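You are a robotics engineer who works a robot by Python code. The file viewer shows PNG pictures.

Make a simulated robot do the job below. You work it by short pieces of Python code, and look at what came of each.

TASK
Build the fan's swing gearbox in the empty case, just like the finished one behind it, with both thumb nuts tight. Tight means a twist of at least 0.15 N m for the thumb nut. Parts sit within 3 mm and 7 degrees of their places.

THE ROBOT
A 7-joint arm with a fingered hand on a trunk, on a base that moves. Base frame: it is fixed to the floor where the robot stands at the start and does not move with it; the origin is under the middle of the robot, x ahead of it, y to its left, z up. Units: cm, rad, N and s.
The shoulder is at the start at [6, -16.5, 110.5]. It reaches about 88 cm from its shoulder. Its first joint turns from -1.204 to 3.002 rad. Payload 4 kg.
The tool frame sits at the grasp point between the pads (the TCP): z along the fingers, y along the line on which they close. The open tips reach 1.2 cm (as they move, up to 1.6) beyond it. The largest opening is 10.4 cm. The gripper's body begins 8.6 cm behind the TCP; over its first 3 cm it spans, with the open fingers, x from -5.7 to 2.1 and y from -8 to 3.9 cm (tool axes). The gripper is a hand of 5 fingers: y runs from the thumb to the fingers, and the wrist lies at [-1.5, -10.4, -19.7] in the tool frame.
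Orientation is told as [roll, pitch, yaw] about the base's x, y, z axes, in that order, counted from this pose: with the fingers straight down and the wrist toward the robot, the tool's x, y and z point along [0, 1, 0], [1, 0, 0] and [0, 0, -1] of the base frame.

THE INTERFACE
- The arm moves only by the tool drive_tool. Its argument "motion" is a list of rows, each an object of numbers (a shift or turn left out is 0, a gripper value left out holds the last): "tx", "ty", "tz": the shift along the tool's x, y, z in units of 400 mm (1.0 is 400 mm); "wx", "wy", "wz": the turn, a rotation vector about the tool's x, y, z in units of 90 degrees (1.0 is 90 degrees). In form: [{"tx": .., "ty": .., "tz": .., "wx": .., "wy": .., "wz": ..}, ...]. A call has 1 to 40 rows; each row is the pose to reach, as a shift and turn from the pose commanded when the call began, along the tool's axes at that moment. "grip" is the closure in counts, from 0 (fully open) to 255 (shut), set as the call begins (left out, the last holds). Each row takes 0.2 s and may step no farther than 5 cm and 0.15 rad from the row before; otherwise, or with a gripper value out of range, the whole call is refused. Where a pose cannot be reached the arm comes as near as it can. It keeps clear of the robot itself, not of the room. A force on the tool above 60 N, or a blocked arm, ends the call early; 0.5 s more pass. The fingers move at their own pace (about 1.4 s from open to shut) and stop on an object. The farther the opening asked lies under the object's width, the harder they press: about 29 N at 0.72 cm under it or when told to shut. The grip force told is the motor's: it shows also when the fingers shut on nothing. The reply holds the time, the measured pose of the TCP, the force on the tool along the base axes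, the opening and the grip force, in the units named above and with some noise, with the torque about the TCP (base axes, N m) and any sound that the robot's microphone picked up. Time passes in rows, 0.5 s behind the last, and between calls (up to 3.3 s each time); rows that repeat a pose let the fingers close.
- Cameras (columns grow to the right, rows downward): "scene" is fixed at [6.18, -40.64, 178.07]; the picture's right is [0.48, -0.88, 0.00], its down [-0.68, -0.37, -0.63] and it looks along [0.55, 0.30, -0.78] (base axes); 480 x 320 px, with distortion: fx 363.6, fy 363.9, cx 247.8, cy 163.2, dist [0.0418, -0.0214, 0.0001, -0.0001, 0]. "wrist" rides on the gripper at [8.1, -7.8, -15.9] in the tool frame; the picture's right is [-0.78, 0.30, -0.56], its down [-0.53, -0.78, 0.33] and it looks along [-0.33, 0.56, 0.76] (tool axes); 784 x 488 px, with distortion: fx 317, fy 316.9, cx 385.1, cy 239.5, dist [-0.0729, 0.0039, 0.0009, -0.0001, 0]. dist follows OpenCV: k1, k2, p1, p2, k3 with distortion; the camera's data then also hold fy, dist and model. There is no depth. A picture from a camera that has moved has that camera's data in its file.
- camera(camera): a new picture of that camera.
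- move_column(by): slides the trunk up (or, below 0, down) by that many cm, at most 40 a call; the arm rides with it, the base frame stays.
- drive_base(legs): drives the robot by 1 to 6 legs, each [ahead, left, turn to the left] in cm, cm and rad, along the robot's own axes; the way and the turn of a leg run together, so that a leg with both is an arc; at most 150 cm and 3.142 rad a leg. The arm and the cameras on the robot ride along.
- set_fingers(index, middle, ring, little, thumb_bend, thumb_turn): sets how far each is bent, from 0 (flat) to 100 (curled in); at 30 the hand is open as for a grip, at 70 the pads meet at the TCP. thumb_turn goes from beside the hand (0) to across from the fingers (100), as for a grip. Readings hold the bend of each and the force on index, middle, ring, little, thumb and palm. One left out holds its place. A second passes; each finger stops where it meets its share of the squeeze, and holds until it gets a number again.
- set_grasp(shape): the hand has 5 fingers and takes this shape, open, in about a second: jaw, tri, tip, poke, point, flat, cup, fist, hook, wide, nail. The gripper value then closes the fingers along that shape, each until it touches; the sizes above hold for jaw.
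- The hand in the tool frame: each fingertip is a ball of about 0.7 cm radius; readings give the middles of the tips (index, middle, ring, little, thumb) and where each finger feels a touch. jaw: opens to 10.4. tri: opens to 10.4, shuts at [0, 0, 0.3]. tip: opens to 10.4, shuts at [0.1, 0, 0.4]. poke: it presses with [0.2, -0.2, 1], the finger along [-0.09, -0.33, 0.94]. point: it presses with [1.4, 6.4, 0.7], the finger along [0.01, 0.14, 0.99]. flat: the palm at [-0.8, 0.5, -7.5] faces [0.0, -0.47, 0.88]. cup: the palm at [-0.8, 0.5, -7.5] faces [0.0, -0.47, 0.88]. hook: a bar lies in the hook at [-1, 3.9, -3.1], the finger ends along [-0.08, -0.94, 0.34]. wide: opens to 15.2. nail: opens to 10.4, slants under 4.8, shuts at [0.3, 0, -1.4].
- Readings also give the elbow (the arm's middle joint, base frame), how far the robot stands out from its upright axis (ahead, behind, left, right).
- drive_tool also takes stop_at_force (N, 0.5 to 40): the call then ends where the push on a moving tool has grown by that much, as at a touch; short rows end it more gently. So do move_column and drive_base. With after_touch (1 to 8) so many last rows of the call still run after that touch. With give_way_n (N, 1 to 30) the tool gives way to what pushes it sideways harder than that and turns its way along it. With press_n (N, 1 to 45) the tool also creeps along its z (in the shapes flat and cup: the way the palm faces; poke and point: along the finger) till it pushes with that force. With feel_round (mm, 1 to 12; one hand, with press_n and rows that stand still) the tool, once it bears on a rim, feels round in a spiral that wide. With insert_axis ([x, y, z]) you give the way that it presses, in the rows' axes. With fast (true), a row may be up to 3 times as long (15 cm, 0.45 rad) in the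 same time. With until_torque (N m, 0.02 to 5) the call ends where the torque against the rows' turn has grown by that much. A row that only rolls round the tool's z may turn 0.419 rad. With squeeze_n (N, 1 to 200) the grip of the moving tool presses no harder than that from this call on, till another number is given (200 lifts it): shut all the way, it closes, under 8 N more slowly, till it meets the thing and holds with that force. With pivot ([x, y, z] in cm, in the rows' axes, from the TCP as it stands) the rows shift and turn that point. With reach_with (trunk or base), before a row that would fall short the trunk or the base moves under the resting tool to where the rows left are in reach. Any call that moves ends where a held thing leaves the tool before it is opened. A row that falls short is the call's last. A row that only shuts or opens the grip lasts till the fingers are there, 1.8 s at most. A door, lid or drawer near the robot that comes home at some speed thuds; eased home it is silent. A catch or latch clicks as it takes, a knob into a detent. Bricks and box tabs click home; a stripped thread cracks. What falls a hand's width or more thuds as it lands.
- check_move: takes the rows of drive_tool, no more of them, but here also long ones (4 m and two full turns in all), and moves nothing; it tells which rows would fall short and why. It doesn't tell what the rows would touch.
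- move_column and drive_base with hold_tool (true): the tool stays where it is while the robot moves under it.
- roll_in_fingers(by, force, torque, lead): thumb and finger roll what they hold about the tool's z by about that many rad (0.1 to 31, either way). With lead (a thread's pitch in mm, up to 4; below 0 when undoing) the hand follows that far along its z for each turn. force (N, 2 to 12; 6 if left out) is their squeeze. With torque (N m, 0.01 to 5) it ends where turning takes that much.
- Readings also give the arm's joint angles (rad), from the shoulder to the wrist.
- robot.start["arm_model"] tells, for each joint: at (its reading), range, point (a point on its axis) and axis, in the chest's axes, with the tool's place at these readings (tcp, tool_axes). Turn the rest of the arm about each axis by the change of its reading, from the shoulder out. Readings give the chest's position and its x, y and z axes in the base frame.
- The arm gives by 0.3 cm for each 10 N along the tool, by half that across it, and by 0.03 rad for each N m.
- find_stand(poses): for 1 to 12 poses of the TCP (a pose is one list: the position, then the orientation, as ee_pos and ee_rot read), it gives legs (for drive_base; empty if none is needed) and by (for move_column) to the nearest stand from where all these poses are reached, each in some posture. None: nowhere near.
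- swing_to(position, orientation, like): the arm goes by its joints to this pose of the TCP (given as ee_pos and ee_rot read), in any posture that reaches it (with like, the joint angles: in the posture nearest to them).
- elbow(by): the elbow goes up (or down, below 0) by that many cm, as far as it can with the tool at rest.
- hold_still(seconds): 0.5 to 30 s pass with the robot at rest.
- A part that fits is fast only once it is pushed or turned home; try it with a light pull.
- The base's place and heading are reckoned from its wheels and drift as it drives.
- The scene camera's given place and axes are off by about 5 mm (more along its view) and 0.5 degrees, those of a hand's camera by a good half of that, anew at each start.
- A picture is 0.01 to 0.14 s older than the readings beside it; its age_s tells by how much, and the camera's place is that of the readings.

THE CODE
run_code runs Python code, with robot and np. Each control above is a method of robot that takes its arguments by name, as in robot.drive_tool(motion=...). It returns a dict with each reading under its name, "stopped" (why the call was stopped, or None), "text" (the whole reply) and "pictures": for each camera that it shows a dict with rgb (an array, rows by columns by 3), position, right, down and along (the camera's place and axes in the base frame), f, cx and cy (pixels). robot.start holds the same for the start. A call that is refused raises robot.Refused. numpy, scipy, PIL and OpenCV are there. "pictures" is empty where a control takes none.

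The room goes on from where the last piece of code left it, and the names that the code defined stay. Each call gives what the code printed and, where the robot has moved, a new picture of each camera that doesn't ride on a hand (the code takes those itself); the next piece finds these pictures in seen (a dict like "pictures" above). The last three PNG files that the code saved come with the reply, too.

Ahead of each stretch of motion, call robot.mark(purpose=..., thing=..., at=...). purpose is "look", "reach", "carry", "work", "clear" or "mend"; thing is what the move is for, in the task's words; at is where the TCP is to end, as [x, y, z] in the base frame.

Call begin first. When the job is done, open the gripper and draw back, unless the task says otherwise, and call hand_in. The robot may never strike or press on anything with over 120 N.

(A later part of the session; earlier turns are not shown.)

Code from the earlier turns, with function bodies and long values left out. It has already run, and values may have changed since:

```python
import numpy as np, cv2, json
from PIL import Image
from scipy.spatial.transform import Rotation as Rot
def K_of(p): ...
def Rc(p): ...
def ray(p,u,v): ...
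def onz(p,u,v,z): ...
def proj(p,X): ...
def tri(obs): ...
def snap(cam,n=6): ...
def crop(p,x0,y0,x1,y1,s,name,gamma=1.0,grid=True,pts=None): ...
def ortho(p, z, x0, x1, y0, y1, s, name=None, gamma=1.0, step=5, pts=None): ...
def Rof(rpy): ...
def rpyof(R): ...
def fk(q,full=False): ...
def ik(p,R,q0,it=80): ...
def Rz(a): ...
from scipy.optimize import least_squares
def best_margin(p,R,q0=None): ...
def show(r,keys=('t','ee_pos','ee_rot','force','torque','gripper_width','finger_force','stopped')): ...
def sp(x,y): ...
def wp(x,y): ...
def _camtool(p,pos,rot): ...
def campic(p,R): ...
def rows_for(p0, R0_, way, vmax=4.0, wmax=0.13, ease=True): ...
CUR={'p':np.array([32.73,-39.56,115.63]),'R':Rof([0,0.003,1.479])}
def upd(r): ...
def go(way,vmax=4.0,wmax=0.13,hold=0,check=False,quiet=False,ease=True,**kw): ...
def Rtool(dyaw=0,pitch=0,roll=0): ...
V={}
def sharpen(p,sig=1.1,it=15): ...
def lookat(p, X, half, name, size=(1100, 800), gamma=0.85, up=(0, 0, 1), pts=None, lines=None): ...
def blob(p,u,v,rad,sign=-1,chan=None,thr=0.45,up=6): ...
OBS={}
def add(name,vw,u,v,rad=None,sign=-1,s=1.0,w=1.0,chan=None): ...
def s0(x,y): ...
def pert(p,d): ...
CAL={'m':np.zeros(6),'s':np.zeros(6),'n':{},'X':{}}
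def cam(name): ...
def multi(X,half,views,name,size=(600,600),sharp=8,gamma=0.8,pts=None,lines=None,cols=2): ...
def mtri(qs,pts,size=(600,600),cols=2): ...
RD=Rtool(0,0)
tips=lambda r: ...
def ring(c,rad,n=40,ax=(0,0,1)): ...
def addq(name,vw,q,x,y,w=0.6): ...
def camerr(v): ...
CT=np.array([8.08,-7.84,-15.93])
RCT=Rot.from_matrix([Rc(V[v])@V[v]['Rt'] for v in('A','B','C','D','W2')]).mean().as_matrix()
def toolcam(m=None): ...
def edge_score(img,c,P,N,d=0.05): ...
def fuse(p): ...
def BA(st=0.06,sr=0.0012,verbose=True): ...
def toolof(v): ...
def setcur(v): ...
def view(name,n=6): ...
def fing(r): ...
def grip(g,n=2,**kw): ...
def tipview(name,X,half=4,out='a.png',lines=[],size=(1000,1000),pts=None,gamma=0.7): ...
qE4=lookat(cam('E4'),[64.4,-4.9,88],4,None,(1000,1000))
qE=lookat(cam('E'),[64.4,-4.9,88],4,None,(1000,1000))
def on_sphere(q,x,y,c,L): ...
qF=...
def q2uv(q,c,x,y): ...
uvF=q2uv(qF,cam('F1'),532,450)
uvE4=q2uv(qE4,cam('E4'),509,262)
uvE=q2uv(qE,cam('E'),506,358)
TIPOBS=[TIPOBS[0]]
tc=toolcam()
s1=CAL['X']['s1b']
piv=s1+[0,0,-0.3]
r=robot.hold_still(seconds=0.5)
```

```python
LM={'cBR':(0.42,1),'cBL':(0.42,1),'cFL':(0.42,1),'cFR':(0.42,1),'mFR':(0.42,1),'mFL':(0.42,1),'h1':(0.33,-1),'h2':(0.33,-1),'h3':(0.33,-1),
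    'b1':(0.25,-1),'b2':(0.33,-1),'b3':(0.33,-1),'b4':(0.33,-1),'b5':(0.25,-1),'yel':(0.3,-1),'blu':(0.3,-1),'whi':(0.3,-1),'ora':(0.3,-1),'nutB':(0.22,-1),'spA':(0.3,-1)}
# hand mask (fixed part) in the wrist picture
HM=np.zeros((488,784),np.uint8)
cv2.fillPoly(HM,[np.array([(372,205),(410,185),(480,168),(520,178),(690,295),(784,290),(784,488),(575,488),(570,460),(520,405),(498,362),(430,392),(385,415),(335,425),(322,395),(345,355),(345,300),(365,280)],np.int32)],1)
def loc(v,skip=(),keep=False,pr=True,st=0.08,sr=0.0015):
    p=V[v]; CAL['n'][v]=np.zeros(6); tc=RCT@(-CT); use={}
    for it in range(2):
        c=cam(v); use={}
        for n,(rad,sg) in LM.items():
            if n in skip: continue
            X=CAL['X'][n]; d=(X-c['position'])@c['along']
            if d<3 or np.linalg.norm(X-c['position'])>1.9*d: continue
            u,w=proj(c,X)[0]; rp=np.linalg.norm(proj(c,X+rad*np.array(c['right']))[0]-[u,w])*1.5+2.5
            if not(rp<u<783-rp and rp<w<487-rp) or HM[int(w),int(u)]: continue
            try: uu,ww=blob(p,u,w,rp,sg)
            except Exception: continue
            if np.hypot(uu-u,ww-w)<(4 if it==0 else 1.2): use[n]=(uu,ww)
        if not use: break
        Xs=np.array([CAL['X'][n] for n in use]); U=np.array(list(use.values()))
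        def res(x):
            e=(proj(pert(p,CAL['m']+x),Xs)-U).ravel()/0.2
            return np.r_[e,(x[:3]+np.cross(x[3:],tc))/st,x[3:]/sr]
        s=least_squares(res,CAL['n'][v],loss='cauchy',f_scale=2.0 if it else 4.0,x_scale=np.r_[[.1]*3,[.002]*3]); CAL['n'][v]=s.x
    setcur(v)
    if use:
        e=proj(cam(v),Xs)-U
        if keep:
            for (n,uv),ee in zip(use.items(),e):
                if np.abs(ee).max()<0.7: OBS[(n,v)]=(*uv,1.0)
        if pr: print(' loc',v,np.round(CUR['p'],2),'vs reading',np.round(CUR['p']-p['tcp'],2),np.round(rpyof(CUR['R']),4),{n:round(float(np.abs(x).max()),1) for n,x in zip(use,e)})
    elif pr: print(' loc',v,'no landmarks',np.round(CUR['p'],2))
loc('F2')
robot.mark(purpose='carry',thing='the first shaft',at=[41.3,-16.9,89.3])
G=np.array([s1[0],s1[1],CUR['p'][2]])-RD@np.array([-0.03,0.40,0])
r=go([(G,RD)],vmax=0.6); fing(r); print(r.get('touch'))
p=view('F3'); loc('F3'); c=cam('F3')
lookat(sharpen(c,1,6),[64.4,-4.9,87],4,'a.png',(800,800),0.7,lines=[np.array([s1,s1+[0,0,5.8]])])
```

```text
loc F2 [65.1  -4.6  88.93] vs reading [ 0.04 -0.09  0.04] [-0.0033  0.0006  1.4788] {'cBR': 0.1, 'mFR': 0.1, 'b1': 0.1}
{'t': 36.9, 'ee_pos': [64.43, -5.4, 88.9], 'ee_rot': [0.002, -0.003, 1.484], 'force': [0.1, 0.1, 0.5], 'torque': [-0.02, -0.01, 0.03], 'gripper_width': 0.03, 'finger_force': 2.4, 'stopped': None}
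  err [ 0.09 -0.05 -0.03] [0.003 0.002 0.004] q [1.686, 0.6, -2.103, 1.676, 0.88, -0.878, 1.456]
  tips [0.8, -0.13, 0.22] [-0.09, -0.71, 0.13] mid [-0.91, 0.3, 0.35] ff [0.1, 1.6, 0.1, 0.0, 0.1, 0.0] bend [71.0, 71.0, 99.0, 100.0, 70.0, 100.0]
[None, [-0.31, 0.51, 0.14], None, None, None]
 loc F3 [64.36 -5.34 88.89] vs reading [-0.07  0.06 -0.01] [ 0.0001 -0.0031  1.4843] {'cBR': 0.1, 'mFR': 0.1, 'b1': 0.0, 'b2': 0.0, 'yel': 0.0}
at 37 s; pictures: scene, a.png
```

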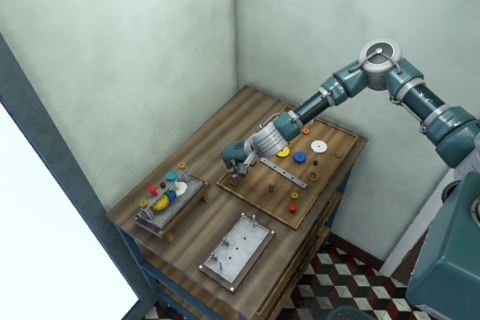

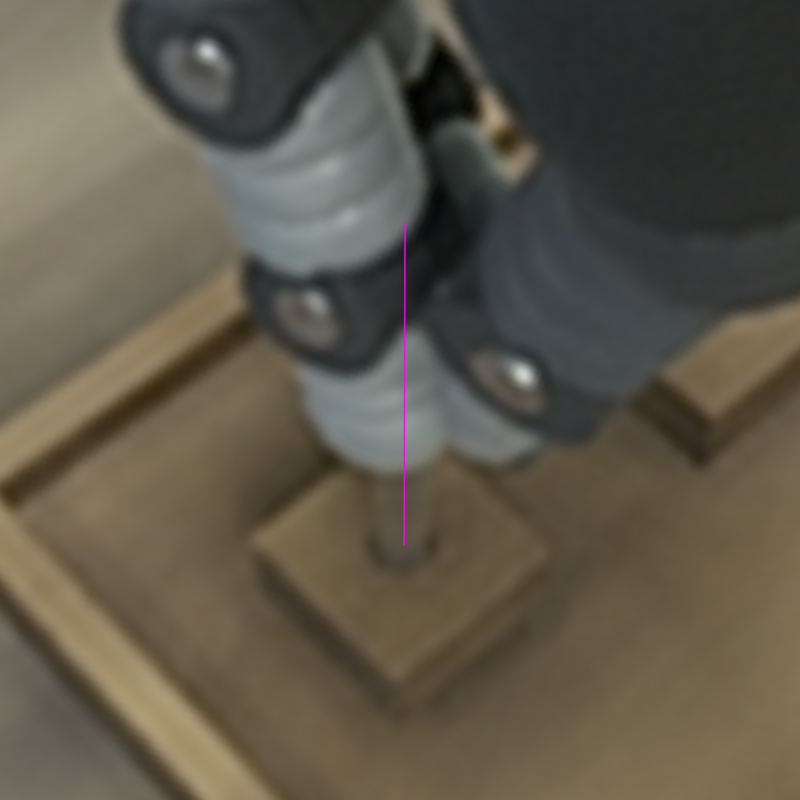

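```python
r=go([(CUR['p']+[0,0,2.2],RD)],vmax=0.7); fing(r); print(r.get('touch'))
p=view('F4'); loc('F4'); c=cam('F4')
q=lookat(sharpen(c,1,6),[64.4,-4.9,87],4,'a.png',(800,800),0.7,lines=[np.array([s1,s1+[0,0,5.8]])])
```

```text
{'t': 38.4, 'ee_pos': [64.44, -5.24, 91.16], 'ee_rot': [0.003, -0.003, 1.484], 'force': [-0.9, 0.5, -0.1], 'torque': [0.0, -0.03, 0.0], 'gripper_width': 0.03, 'finger_force': 4.6, 'stopped': None}
  err [0.08 0.1  0.07] [0.003 0.003 0.004] q [1.724, 0.616, -2.086, 1.7, 0.927, -0.902, 1.421]
  tips [0.71, -0.08, 0.25] [0.06, -0.55, 0.2] mid [-0.86, 0.18, 0.32] ff [0.0, 0.1, 0.0, 0.1, 0.0, 0.0] bend [71.0, 71.0, 99.0, 100.0, 71.0, 100.0]
None
 loc F4 [64.39 -5.37 91.11] vs reading [-0.05 -0.13 -0.05] [ 0.0016 -0.0024  1.4843] {'cBR': 0.1, 'mFR': 0.3, 'b1': 0.1, 'b2': 0.1, 'yel': 0.0}
at 38 s; pictures: scene, a.png
```

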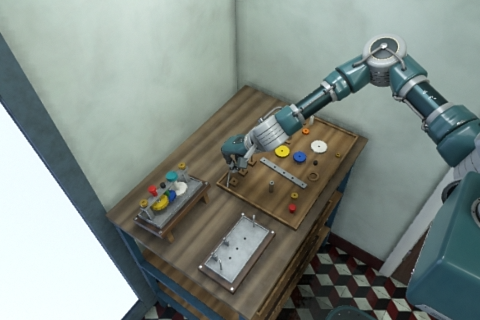

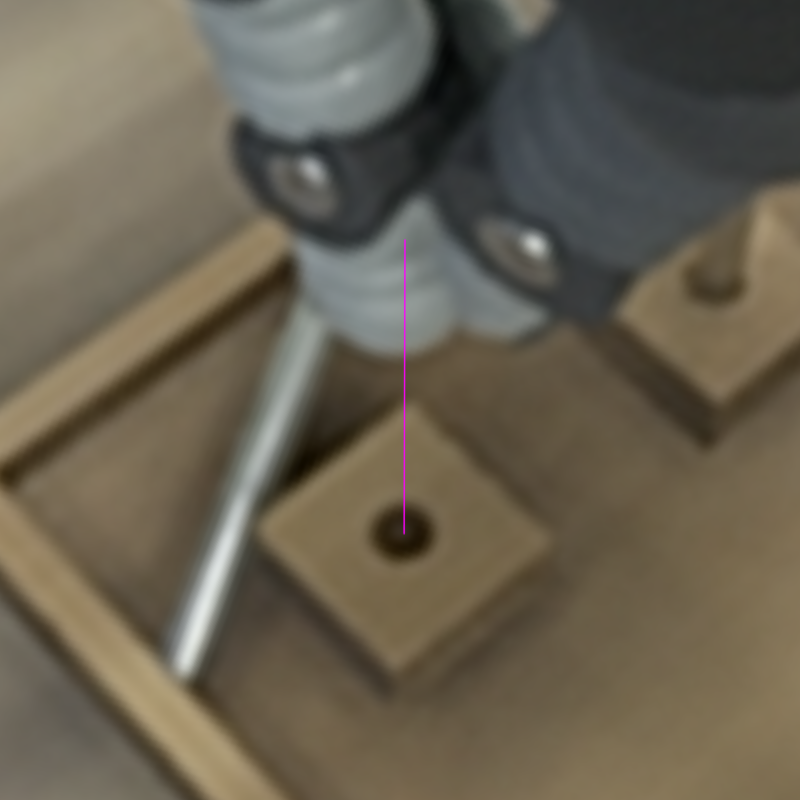

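```python
V['S4']=snap('scene',12)
c=cam('F4')
a=ortho(sharpen(c,1,6),83.35,59,72,-10,2,70,None,0.7,step=1)
b=ortho(sharpen(cam('S4'),0.7,6),83.35,59,72,-10,2,70,None,0.7,step=1)
Image.fromarray(np.hstack([a,b])).save('a.png')
a=ortho(sharpen(cam('C'),1,6),83.05,58,80,-12,3,50,'b.png',0.7,step=1)
```

```text
at 38 s; pictures: a.png, b.png
```

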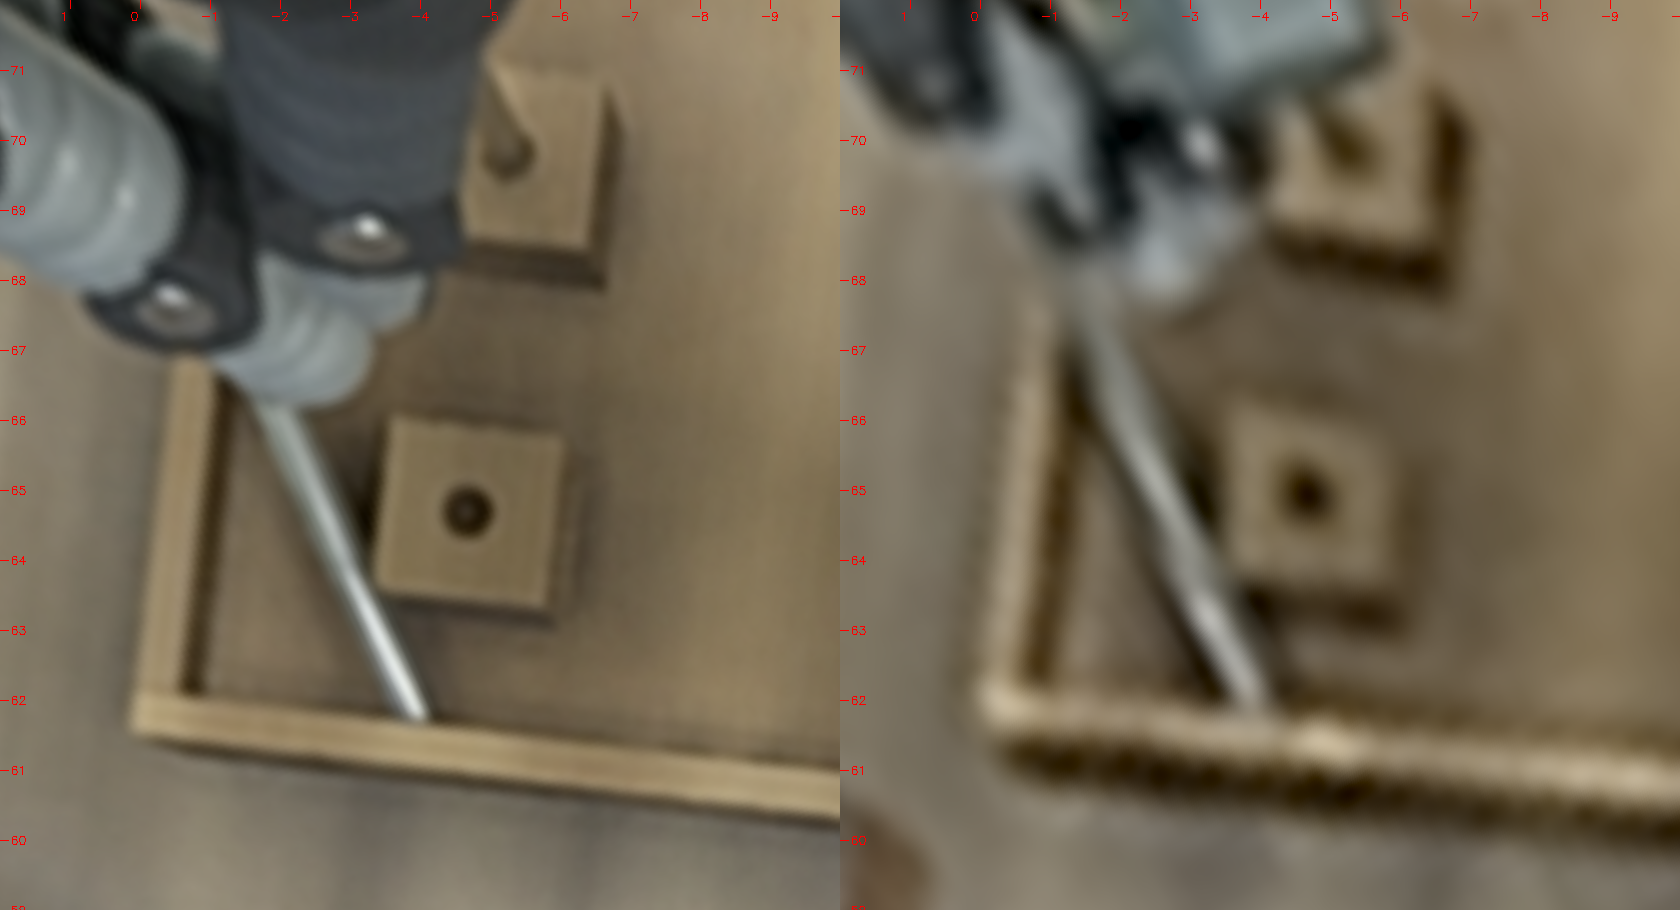

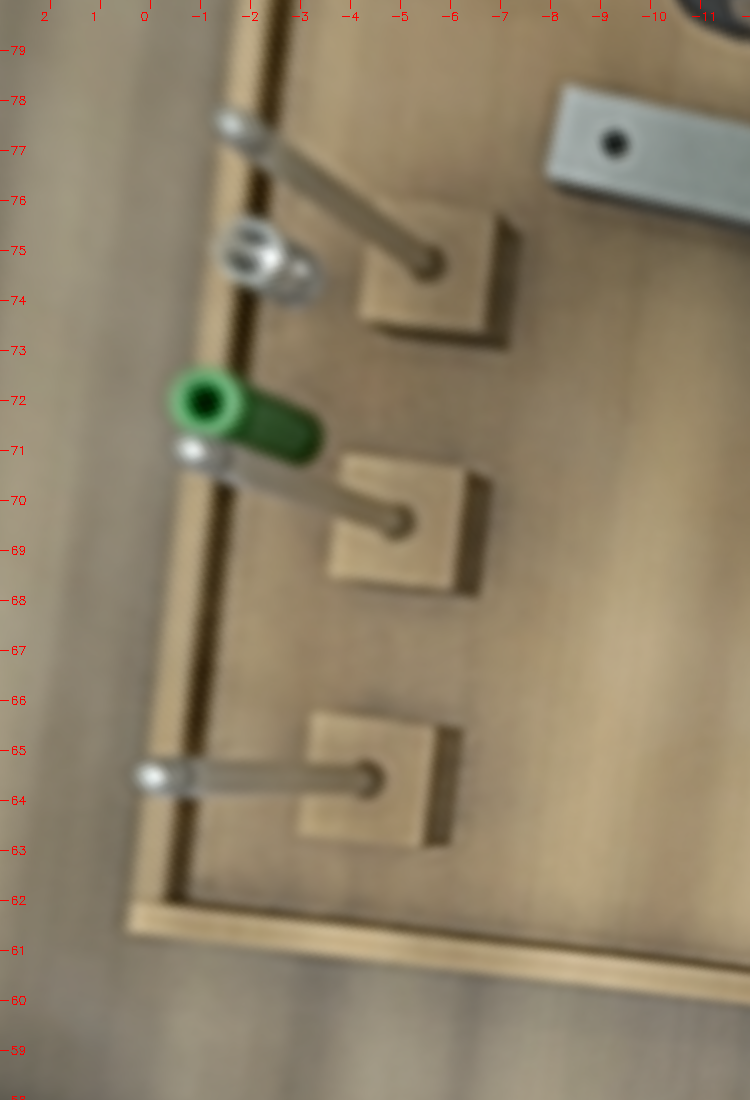

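```python
s2=CAL['X']['s2b']
robot.mark(purpose='reach',thing='the second shaft',at=[69.4,-5.56,88.3])
r=robot.set_grasp(shape='tip'); CUR['r']=r
G=np.array([s2[0],s2[1],88.3])-RD@np.array([0.05,0,0])
r=go([(G+[-2,0,3.6],RD),(G+[0,0,3.2],RD),(G,RD)],vmax=1.8,grip=195); fing(r)
p=view('G1'); loc('G1',keep=True); c=cam('G1'); T=CUR['p']+p['tips']@CUR['R'].T
q=lookat(sharpen(c,1,6),[69.4,-5.5,87],4.5,'a.png',(1000,1000),0.7,lines=[np.array([s2,s2+[0,0,5.8]])]+[ring(t,0.7,40,t-c['position']) for t in T[[0,4]]])
crop(p,0,0,784,488,1.5,'b.png',grid=False)
```

```text
{'t': 41.0, 'ee_pos': [69.36, -5.55, 88.27], 'ee_rot': [0.002, 0.002, 1.474], 'force': [1.0, 0.4, 0.0], 'torque': [-0.01, 0.05, 0.0], 'gripper_width': 2.89, 'finger_force': 1.4, 'stopped': None}
  err [-0.05  0.01 -0.03] [-0.002  0.002 -0.006] q [1.681, 0.707, -2.115, 1.67, 0.885, -0.813, 1.37]
  tips [0.03, 1.9, 0.42] [0.0, -2.2, 0.29] mid [-0.93, -0.36, -4.7] ff [0.0, 0.0, 0.1, 0.0, 0.0, 0.2] bend [60.0, 93.0, 95.0, 96.0, 59.0, 100.0]
 loc G1 [69.37 -5.54 88.3 ] vs reading [0.01 0.01 0.03] [0.0059 0.0006 1.4751] {'cBR': 0.2, 'mFR': 0.6, 'b2': 0.1, 'yel': 0.1}
at 41 s; pictures: scene, a.png, b.png
```

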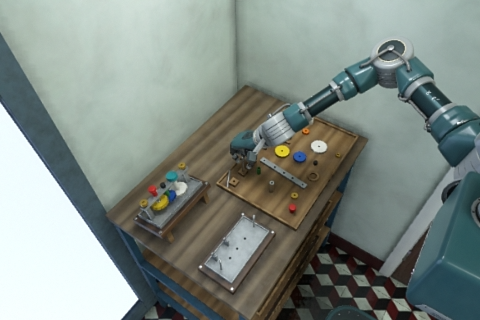

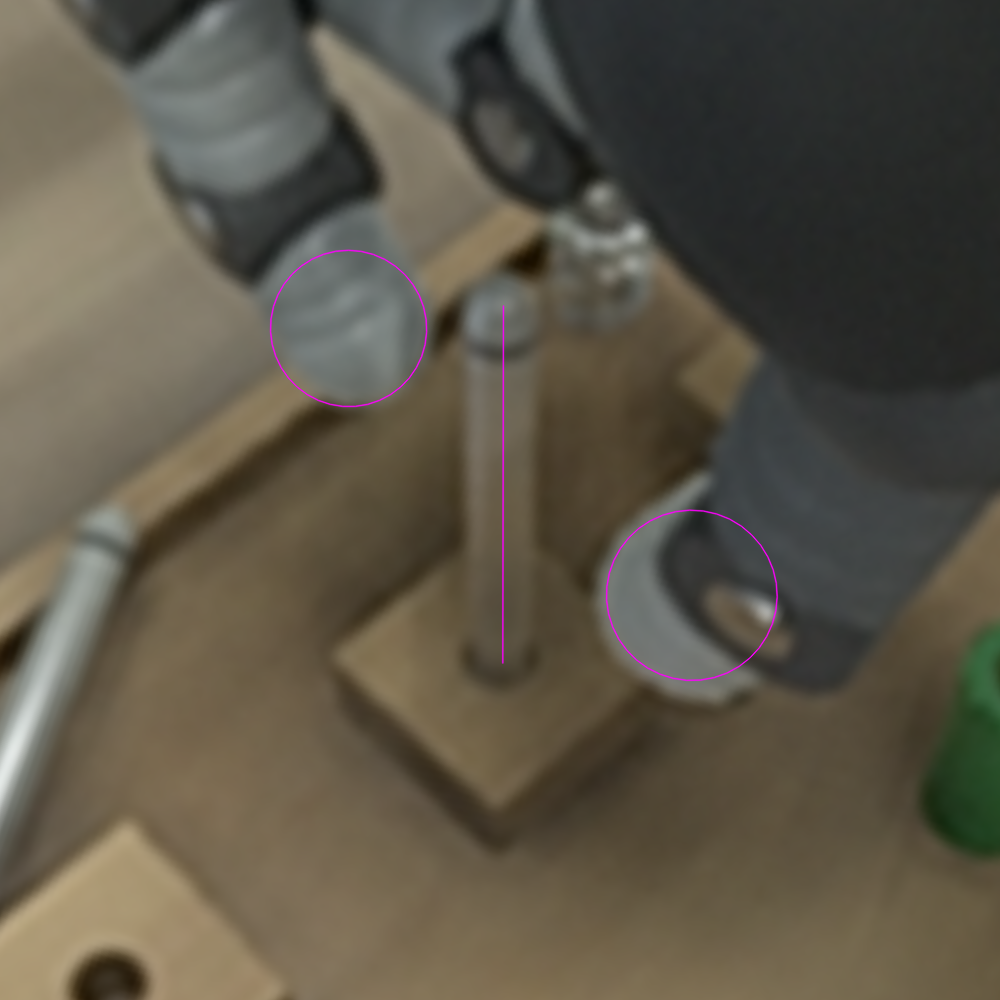

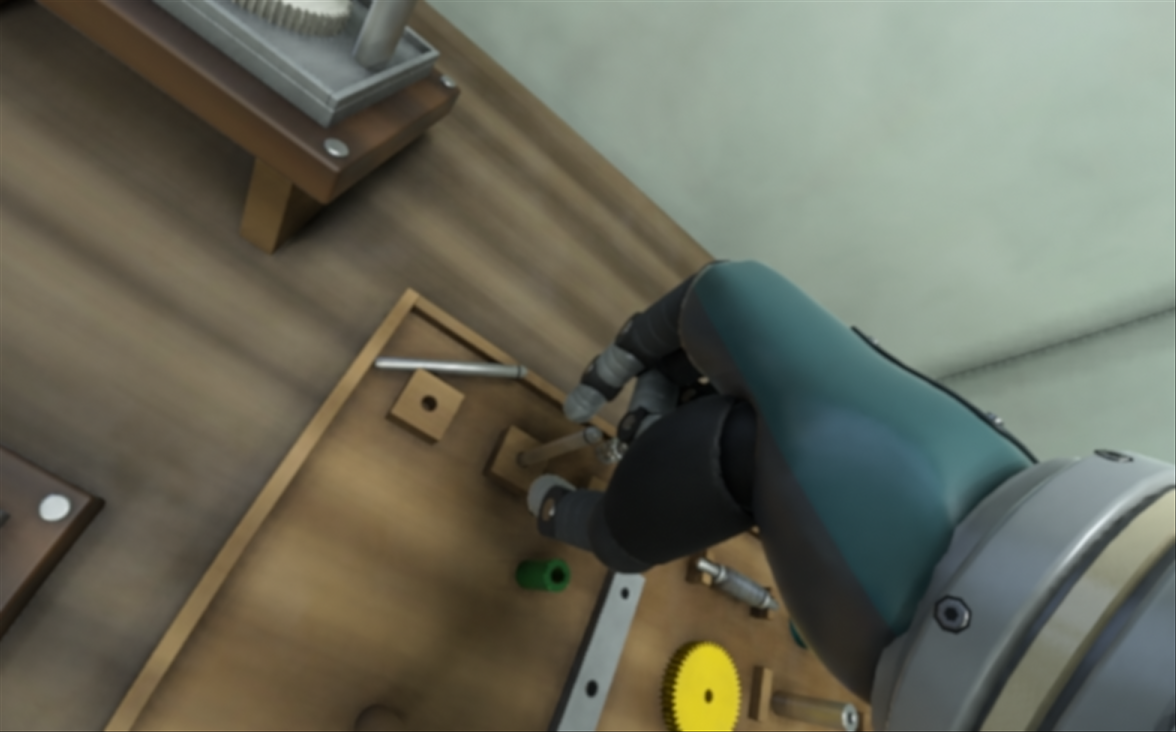

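```python
r=grip(244,5,squeeze_n=4); print(r.get('touch'),r.get('mean force'))
p=view('G2'); loc('G2',pr=True); c=cam('G2'); T=CUR['p']+p['tips']@CUR['R'].T
q=lookat(sharpen(c,1,6),[69.4,-5.5,87],4.5,'a.png',(1000,1000),0.7,lines=[np.array([s2,s2+[0,0,5.8]])]+[ring(t,0.7,40,t-c['position']) for t in T[[0,4]]])
print('shaft in tool',CUR['R'].T@(np.array([s2[0],s2[1],CUR['p'][2]])-CUR['p']))
```

```text
{'t': 43.4, 'ee_pos': [69.37, -5.54, 88.24], 'ee_rot': [0.002, 0.002, 1.474], 'force': [0.2, -0.5, 0.8], 'torque': [0.02, 0.01, -0.03], 'gripper_width': 0.71, 'finger_force': 3.6, 'stopped': None}
  tips [0.22, 0.72, 0.34] [-0.05, -0.95, 0.11] mid [-0.9, -0.25, -5.37] ff [2.1, 0.1, 0.0, 0.0, 2.2, 0.0] bend [70.0, 98.0, 100.0, 100.0, 67.0, 100.0]
[[-0.09, 0.27, 0.38], None, None, None, [-0.1, -0.3, 0.19]] [-0.01, 0.07, -0.07]
 loc G2 [69.37 -5.53 88.28] vs reading [0.   0.01 0.04] [0.0054 0.0009 1.475 ] {'cBR': 0.1, 'mFR': 0.7, 'b2': 0.1, 'yel': 0.1}
shaft in tool [ 0.00318095 -0.02868066  0.00004375]
at 43 s; pictures: scene, a.png
```

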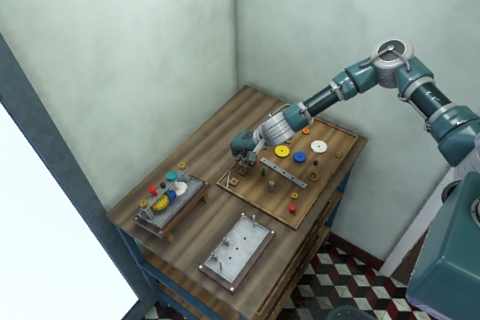

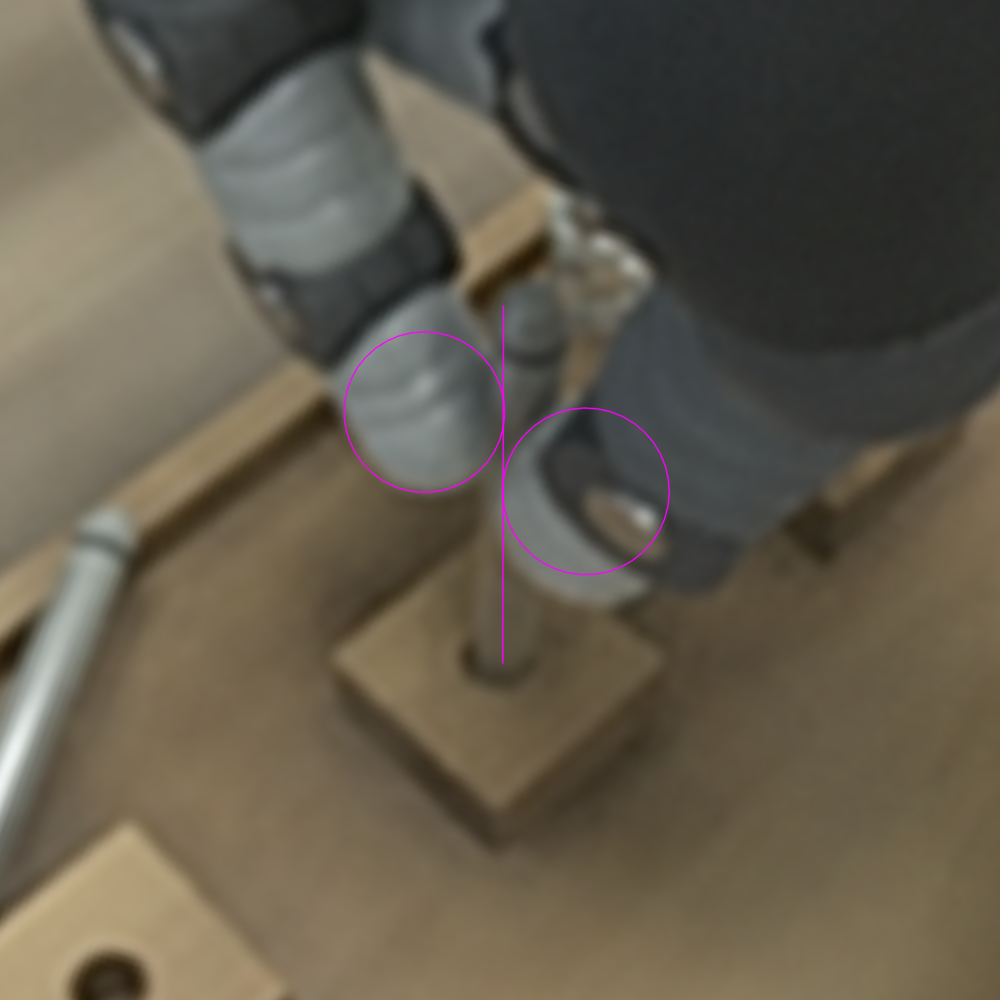

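```python
r=go([(CUR['p']+CUR['R']@np.array([-0.24,0,0]),CUR['R'])],grip=222,hold=1)
r=grip(244,5,squeeze_n=4); print(r.get('touch'),r.get('mean force'))
p=view('G3'); loc('G3',pr=True); c=cam('G3'); T=CUR['p']+p['tips']@CUR['R'].T
q=lookat(sharpen(c,1,6),[69.4,-5.5,87],4.5,'a.png',(1000,1000),0.7,lines=[np.array([s2,s2+[0,0,5.8]])]+[ring(t,0.7,40,t-c['position']) for t in T[[0,4]]])
print('hole in tool',CUR['R'].T@(np.array([s2[0],s2[1],CUR['p'][2]])-CUR['p']))
```

```text
{'t': 44.3, 'ee_pos': [69.54, -5.54, 88.26], 'ee_rot': [0.002, 0.002, 1.474], 'force': [0.0, -0.3, -0.2], 'torque': [-0.04, 0.04, 0.02], 'gripper_width': 1.2, 'finger_force': 0.2, 'stopped': None}
  err [-0.07  0.01 -0.02] [-0.001 -0.003 -0.001] q [1.681, 0.712, -2.115, 1.672, 0.885, -0.812, 1.367]
{'t': 46.2, 'ee_pos': [69.48, -5.53, 88.34], 'ee_rot': [0.002, 0.002, 1.475], 'force': [-1.2, -0.1, 0.8], 'torque': [0.0, -0.01, 0.0], 'gripper_width': 0.1, 'finger_force': 0.6, 'stopped': None}
  tips [0.09, 0.66, 0.37] [0.05, -0.84, 0.34] mid [-0.83, -0.42, -5.19] ff [1.1, 0.0, 0.0, 0.1, 1.0, 0.0] bend [70.0, 96.0, 98.0, 99.0, 70.0, 100.0]
[[-0.29, 0.24, 0.48], None, None, None, [-0.29, -0.19, 0.28]] [-0.49, 0.22, 0.33]
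 loc G3 [69.51 -5.61 88.35] vs reading [ 0.03 -0.08  0.01] [0.006  0.0008 1.4756] {'cBR': 0.2, 'mFR': 0.6, 'b2': 0.2, 'yel': 0.1}
hole in tool [0.14932314 0.03259011 0.00086776]
at 46 s; pictures: scene, a.png
```

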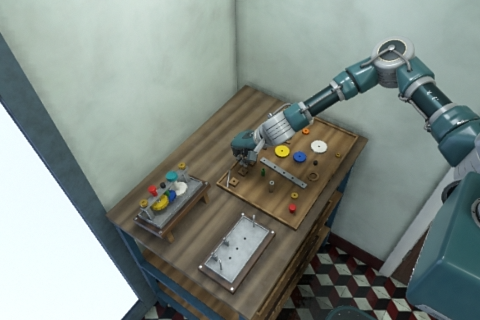

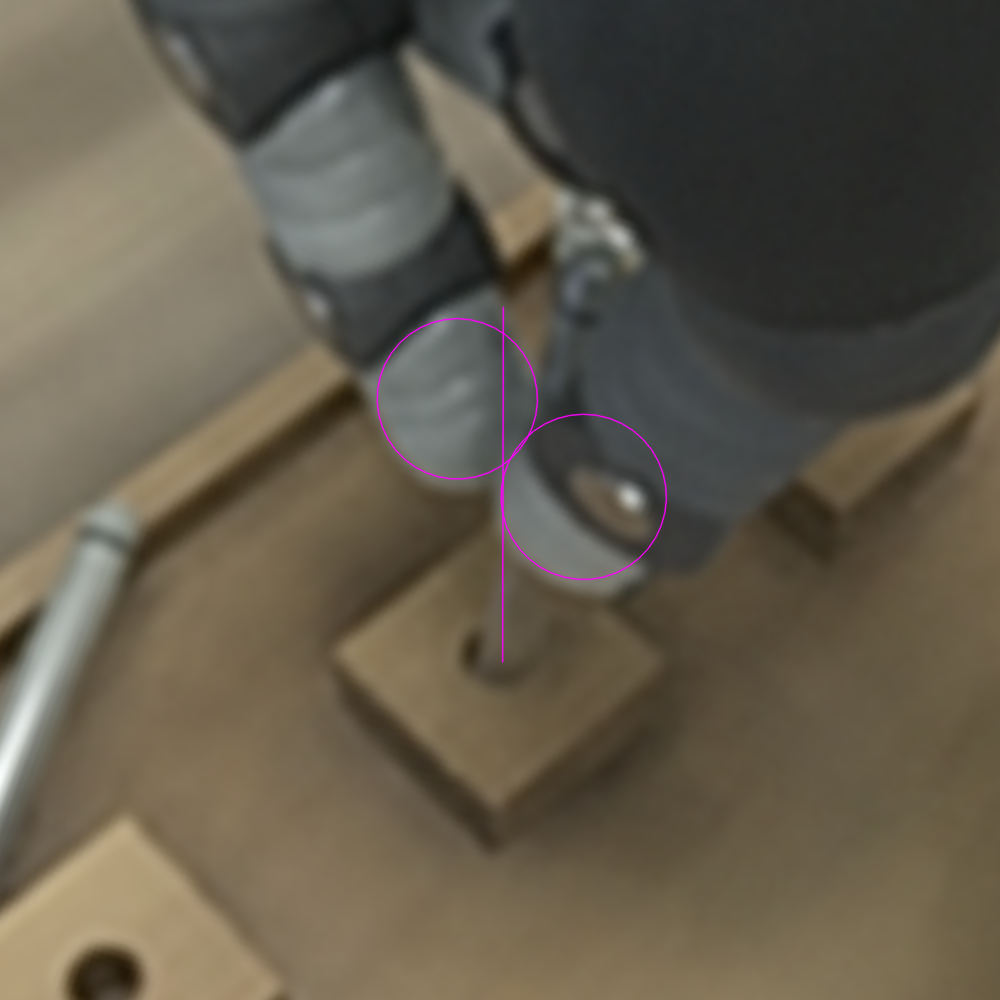

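```python
r=go([(CUR['p']+CUR['R']@np.array([-0.45,0,0]),CUR['R'])],grip=205,hold=2); fing(r)
p=view('G4'); loc('G4',pr=True); c=cam('G4'); T=CUR['p']+p['tips']@CUR['R'].T
q=lookat(sharpen(c,1,6),[69.4,-5.5,87],4.5,'a.png',(1000,1000),0.7,lines=[np.array([s2,s2+[0,0,5.8]])]+[ring(t,0.7,40,t-c['position']) for t in T[[0,4]]])
print('hole in tool',CUR['R'].T@(np.array([s2[0],s2[1],CUR['p'][2]])-CUR['p']))
```

```text
{'t': 47.3, 'ee_pos': [70.1, -5.66, 88.3], 'ee_rot': [0.002, 0.002, 1.474], 'force': [0.3, -0.4, 0.1], 'torque': [-0.02, 0.04, 0.01], 'gripper_width': 1.73, 'finger_force': 0.1, 'stopped': None}
  err [ 0.14 -0.01 -0.05] [-0.002 -0.004 -0.002] q [1.703, 0.714, -2.145, 1.672, 0.895, -0.794, 1.37]
  tips [-0.01, 1.6, 0.37] [0.12, -1.92, 0.31] mid [-0.86, -0.42, -4.97] ff [0.0, 0.0, 0.1, 0.0, 0.0, 0.0] bend [62.0, 95.0, 97.0, 98.0, 63.0, 100.0]
 loc G4 [70.03 -5.61 88.32] vs reading [-0.07  0.05  0.02] [0.0053 0.0006 1.4743] {'cBR': 0.2, 'mFR': 0.4, 'b2': 0.1, 'yel': 0.1}
hole in tool [ 0.66873415 -0.01060491  0.00355033]
at 47 s; pictures: scene, a.png
```

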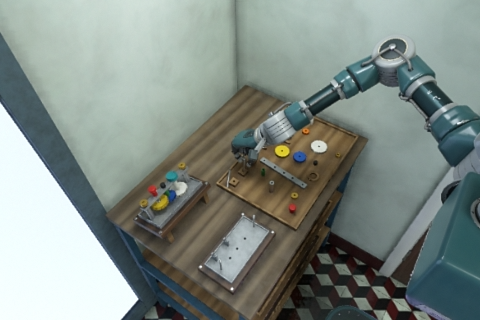

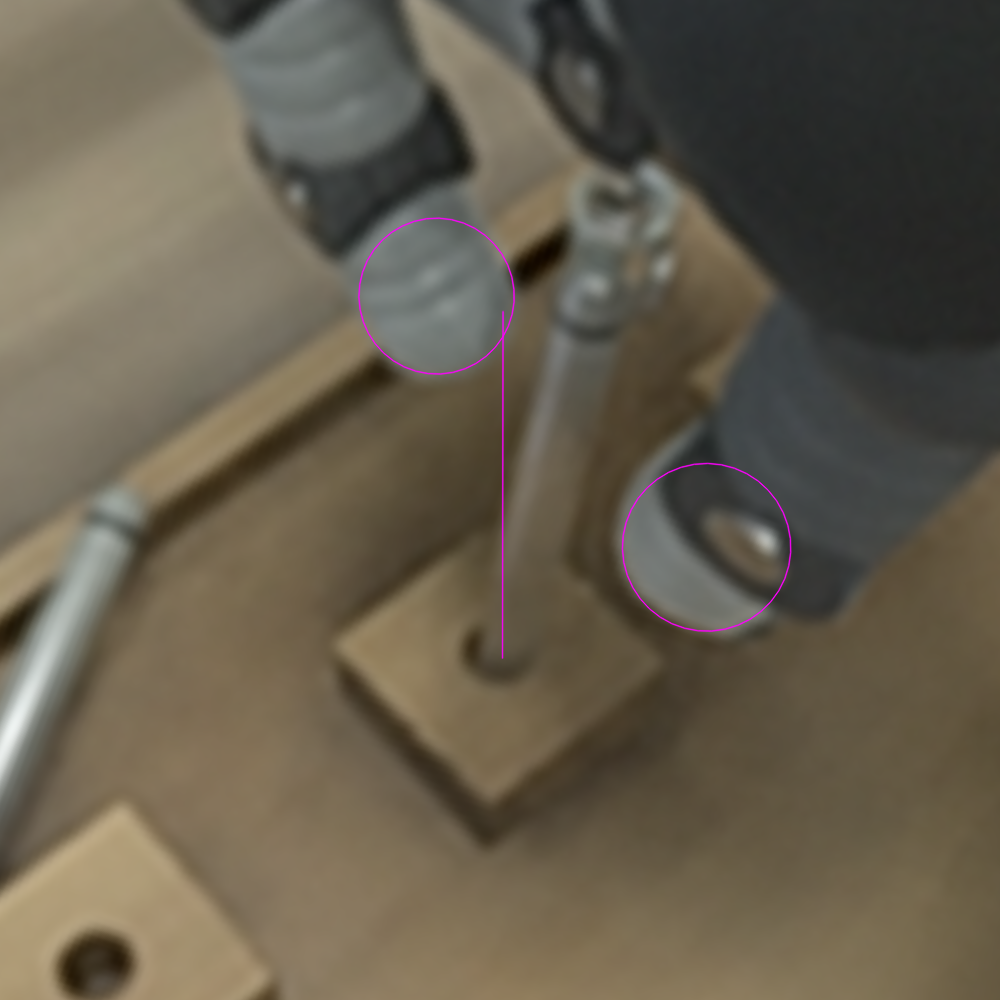

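```python
q1=lookat(cam('G1'),[69.4,-5.5,87],4.5,None,(1000,1000)); q4=q
H1=onz(q1,500,660,s2[2]); H4=onz(q4,497,652,s2[2]); print(H1,H4)
# groove height from the upright view
d=ray(q1,501,329); o=q1['position']; t=((H1-o)[:2]@d[:2])/(d[:2]@d[:2]); G1g=o+t*d; print('groove',G1g)
pv=H4+[0,0,-0.6]; L=G1g[2]-pv[2]
G4g=on_sphere(q4,586,310,pv,L); print(G4g,G4g-pv)
ztip=CUR['p'][2]-0.35; S=pv+(G4g-pv)*(ztip-pv[2])/(G4g[2]-pv[2]); print('shaft at tips, tool',CUR['R'].T@(S-CUR['p']))
```

```text
[69.37557866 -5.51994354 84.10587353] [69.3817157  -5.47566414 84.10587353]
groove [69.38065647 -5.52617074 89.55568625]
[70.04433245 -5.85834812 89.50710057] [ 0.66261676 -0.38268398  6.00122703]
shaft at tips, tool [ 0.13959442 -0.1619665   0.35084172]
at 47 s; pictures: none, as the robot has not moved
```

```python
r=grip(246,5,squeeze_n=5); print(r.get('touch'),r.get('mean force'))
p=view('G5'); loc('G5',pr=True); c=cam('G5'); T=CUR['p']+p['tips']@CUR['R'].T
q=lookat(sharpen(c,1,6),[69.4,-5.5,87],4.5,'a.png',(1000,1000),0.7,lines=[np.array([s2,s2+[0,0,5.8]])]+[ring(t,0.7,40,t-c['position']) for t in T[[0,4]]])
```

```text
{'t': 49.1, 'ee_pos': [70.09, -5.68, 88.31], 'ee_rot': [0.002, 0.002, 1.474], 'force': [-1.0, 1.5, 1.3], 'torque': [0.01, 0.03, 0.03], 'gripper_width': 0.49, 'finger_force': 5.0, 'stopped': None}
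  tips [0.13, 0.83, 0.39] [0.0, -0.83, 0.26] mid [-0.78, -0.26, -5.63] ff [4.1, 0.0, 0.0, 0.0, 3.8, 0.0] bend [69.0, 99.0, 100.0, 100.0, 68.0, 100.0]
[[0.12, 0.33, 0.38], None, None, None, [-0.02, -0.32, 0.2]] [-0.28, 0.31, 0.01]
 loc G5 [70.03 -5.64 88.33] vs reading [-0.06  0.04  0.02] [0.0059 0.0006 1.4749] {'cBR': 0.2, 'mFR': 0.3, 'b2': 0.1, 'yel': 0.1}
at 49 s; pictures: scene, a.png
```

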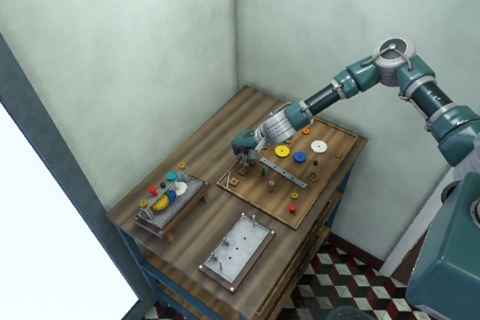

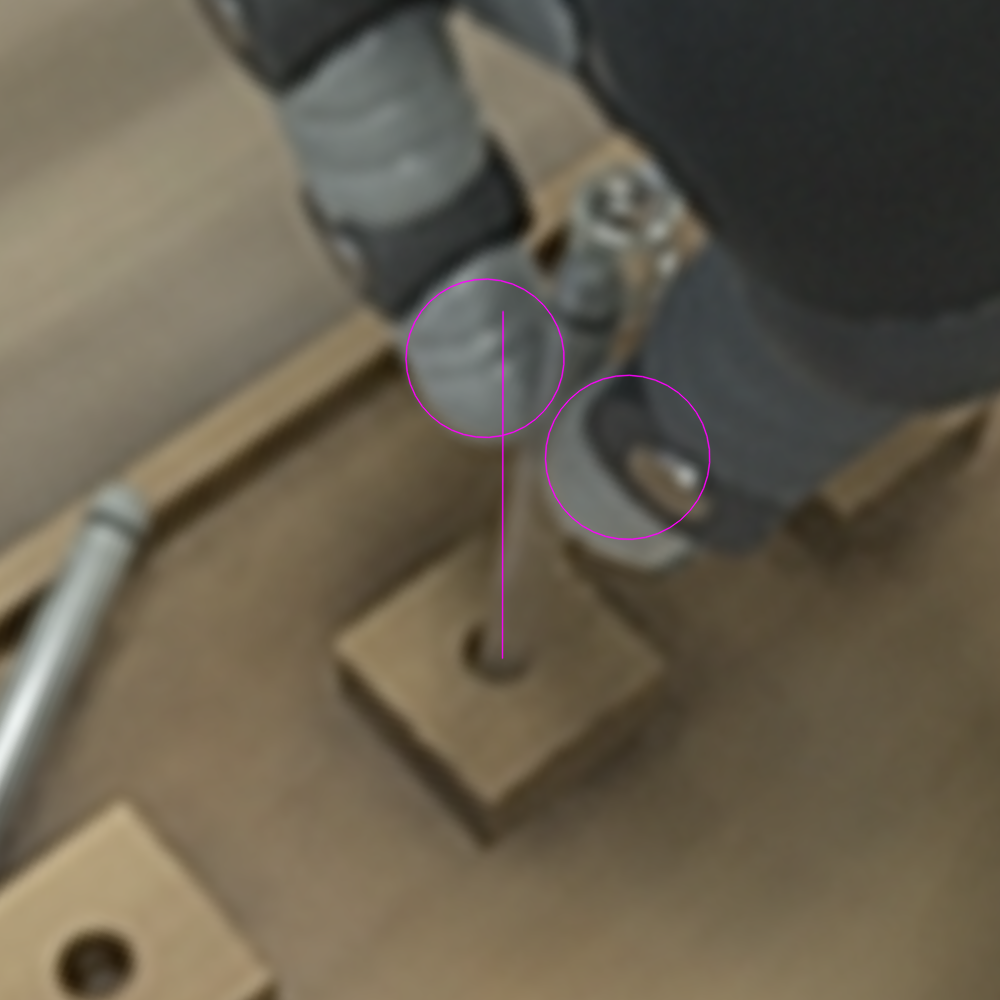

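```python
def rot_between(a,b):
    a=np.array(a,float)/np.linalg.norm(a);b=np.array(b,float)/np.linalg.norm(b);v=np.cross(a,b);s=np.linalg.norm(v)
    return Rot.from_rotvec(v/s*np.arctan2(s,a@b)).as_matrix() if s>1e-9 else np.eye(3)
axw=np.array([0.69,-0.35,6.0]); Rr=rot_between(axw,[0,0,1])
AXT=CUR['R'].T@(axw/np.linalg.norm(axw)); print('axis in tool',AXT)
P1=pv+Rr@(CUR['p']-pv); R1=Rr@CUR['R']
robot.mark(purpose='carry',thing='the second shaft',at=[44.6,-16.9,89.0])
r=go([(P1,R1),(P1+[0,0,1.7],R1)],vmax=0.6,wmax=0.06); fing(r); print(r.get('touch'))
p=view('G6'); loc('G6',pr=True); c=cam('G6')
q=lookat(sharpen(c,1,6),[69.4,-5.5,87.5],4.0,'a.png',(1000,1000),0.7,lines=[np.array([s2,s2+[0,0,7.5]])])
```

```text
axis in tool [-0.11323392 -0.04728372 -0.99244261]
{'t': 50.9, 'ee_pos': [69.54, -5.35, 90.03], 'ee_rot': [-0.113, 0.047, 1.473], 'force': [-0.1, 0.0, -0.3], 'torque': [-0.04, 0.01, -0.01], 'gripper_width': 0.49, 'finger_force': 5.2, 'stopped': None}
  err [ 0.07  0.01 -0.04] [0.    0.001 0.001] q [1.754, 0.635, -2.147, 1.644, 1.0, -0.923, 1.281]
  tips [0.13, 0.83, 0.39] [0.0, -0.83, 0.26] mid [-0.84, -0.23, -5.73] ff [3.9, 0.0, 0.0, 0.0, 4.0, 0.0] bend [69.0, 99.0, 100.0, 100.0, 68.0, 100.0]
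[[0.14, 0.34, 0.31], None, None, None, [-0.02, -0.34, 0.28]]
 loc G6 [69.54 -5.32 90.11] vs reading [0.   0.03 0.08] [-0.1131  0.0467  1.4731] {'cBR': 0.1, 'mFR': 0.1, 'b2': 0.0, 'yel': 0.1}
at 51 s; pictures: scene, a.png
```

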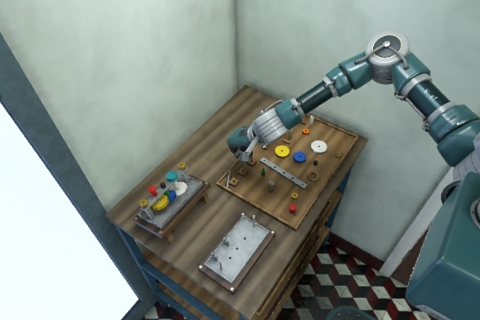

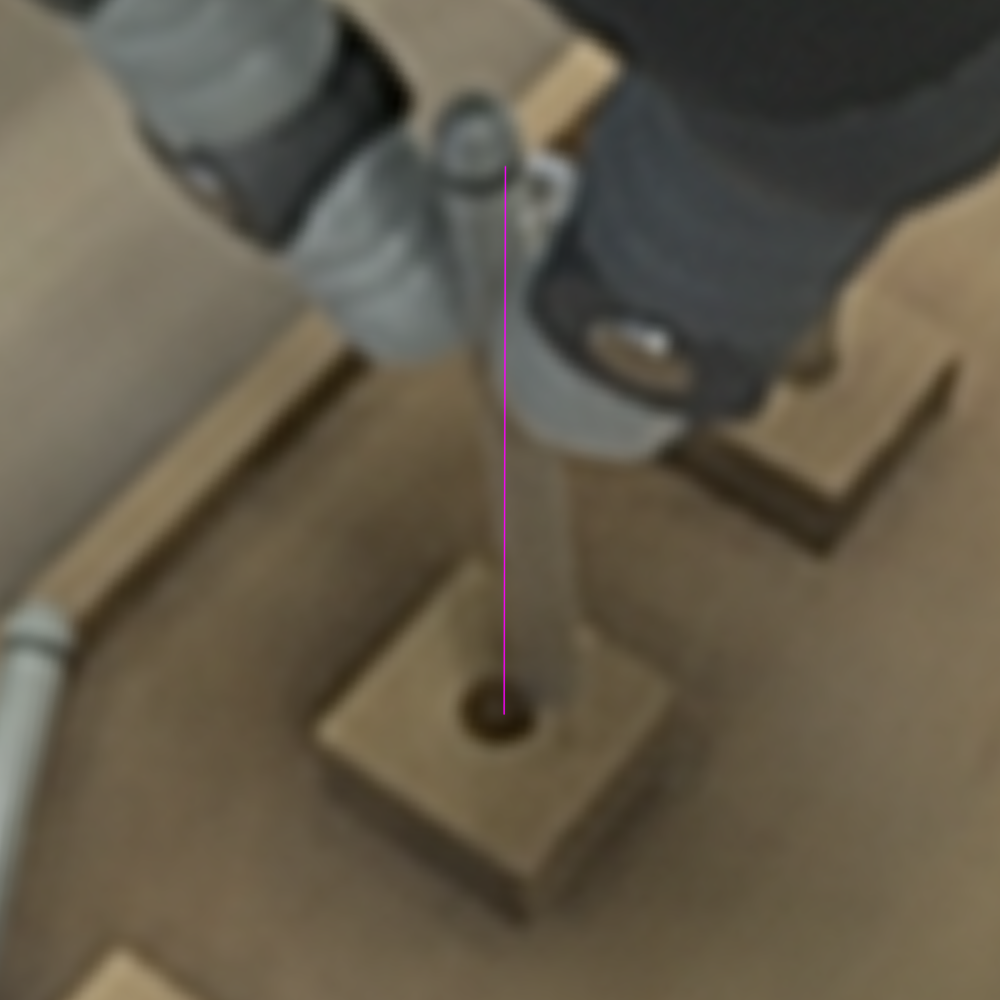

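```python
import inspect
KPRIOR=[0.73,0.06]
_ls=least_squares
def BA2(verbose=False):
    global least_squares
    def ls(f,x0,**k): return _ls(lambda x:np.r_[f(x),(x[2]-KPRIOR[0])/KPRIOR[1]],x0,**k)
    least_squares=ls
    try: BA(verbose=verbose)
    finally: least_squares=_ls
for k in list(OBS):
    if k[0] in('mFR','mFL'): OBS[k]=(OBS[k][0],OBS[k][1],0.4)
loc('G6',keep=True); loc('F4',keep=True)
BA2(True)
qs=multi([64.8,-2.6,83.6],4.5,['F4','G1','G4','G6'],'a.png',(700,500),gamma=0.7)
```

```text
loc G6 [69.54 -5.32 90.11] vs reading [0.   0.03 0.08] [-0.1131  0.0467  1.4731] {'cBR': 0.1, 'mFR': 0.1, 'b2': 0.0, 'yel': 0.1}
 loc F4 [64.39 -5.37 91.11] vs reading [-0.05 -0.13 -0.05] [ 0.0016 -0.0024  1.4843] {'cBR': 0.1, 'mFR': 0.3, 'b1': 0.1, 'b2': 0.1, 'yel': 0.0}
mount [-0.0753  0.1734  0.6875 -0.0042  0.0023 -0.0005] sd [0.0383 0.0384 0.0584 0.0016 0.0015 0.0024]
scene [-0.096 -0.493  1.332 -0.007  0.011  0.016]
A rms 0.12 max 0.38 mFR [ 0.0351  0.013   0.0017 -0.0009  0.0004  0.0004]
B rms 0.13 max 0.29 mFR [ 0.0315  0.0478 -0.0239  0.0001  0.     -0.0012]
C rms 0.09 max 0.31 mFR [ 0.0314  0.0498 -0.0492  0.0001 -0.0003 -0.0005]
D rms 0.16 max 0.51 mFR [-0.0777 -0.0317  0.0033  0.0004 -0.0002 -0.0003]
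E rms 0.08 max 0.20 mFR [-0.0429  0.0005  0.0704 -0.0003  0.0003  0.0007]
E4 rms 0.13 max 0.40 mFR [-0.0065  0.0097  0.0393  0.0003  0.0001 -0.0008]
F1 rms 0.33 max 0.84 mFR [-0.0025 -0.15   -0.0445  0.0002 -0.0006  0.0006]
F4 rms 0.11 max 0.26 mFR [-0.0321  0.0692  0.0285 -0.0006  0.0007 -0.0005]
G1 rms 0.35 max 0.80 mFR [ 0.0137 -0.0525 -0.0031  0.0008 -0.001   0.0007]
G6 rms 0.06 max 0.10 mFR [ 0.0563 -0.0225 -0.0305 -0.0004  0.0003  0.0005]
S rms 0.08 max 0.32 mFR 0
W2 rms 0.12 max 0.34 mFL [ 0.0179 -0.002  -0.0011  0.0002  0.0004  0.0003]
b1 [76.91 -9.46 83.58]; b2 [ 75.97 -13.76  83.58]; b3 [ 75.16 -17.36  83.58]; b4 [ 74.48 -20.59  83.58]; b5 [ 73.66 -24.39  83.58]; blu [ 83.1  -19.41  84.6 ]; cBL [ 35.93 -10.48  83.94]; cBR [ 55.33 -12.9   83.94]; cFL [ 34.65 -20.78  83.93]; cFR [ 54.08 -23.21  83.93]; green [71.37 -2.78 85.49]; h1 [ 41.43 -16.43  84.67]; h2 [ 44.69 -16.84  84.67]; h3 [ 48.34 -17.3   84.67]; mFL [37.52  2.57 89.17]; mFR [56.97  0.15 89.07]; nutB [ 68.62 -23.83  83.86]; ora [ 95.85 -16.59  83.55]; s1b [64.49 -4.86 83.97]; s2b [69.45 -5.47 83.98]; s3b [74.44 -6.02 83.95]; spA [ 67.28 -16.54  87.44]; whi [ 90.89 -23.35  83.74]; yel [ 83.22 -13.07  83.81]
at 51 s; pictures: a.png
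```

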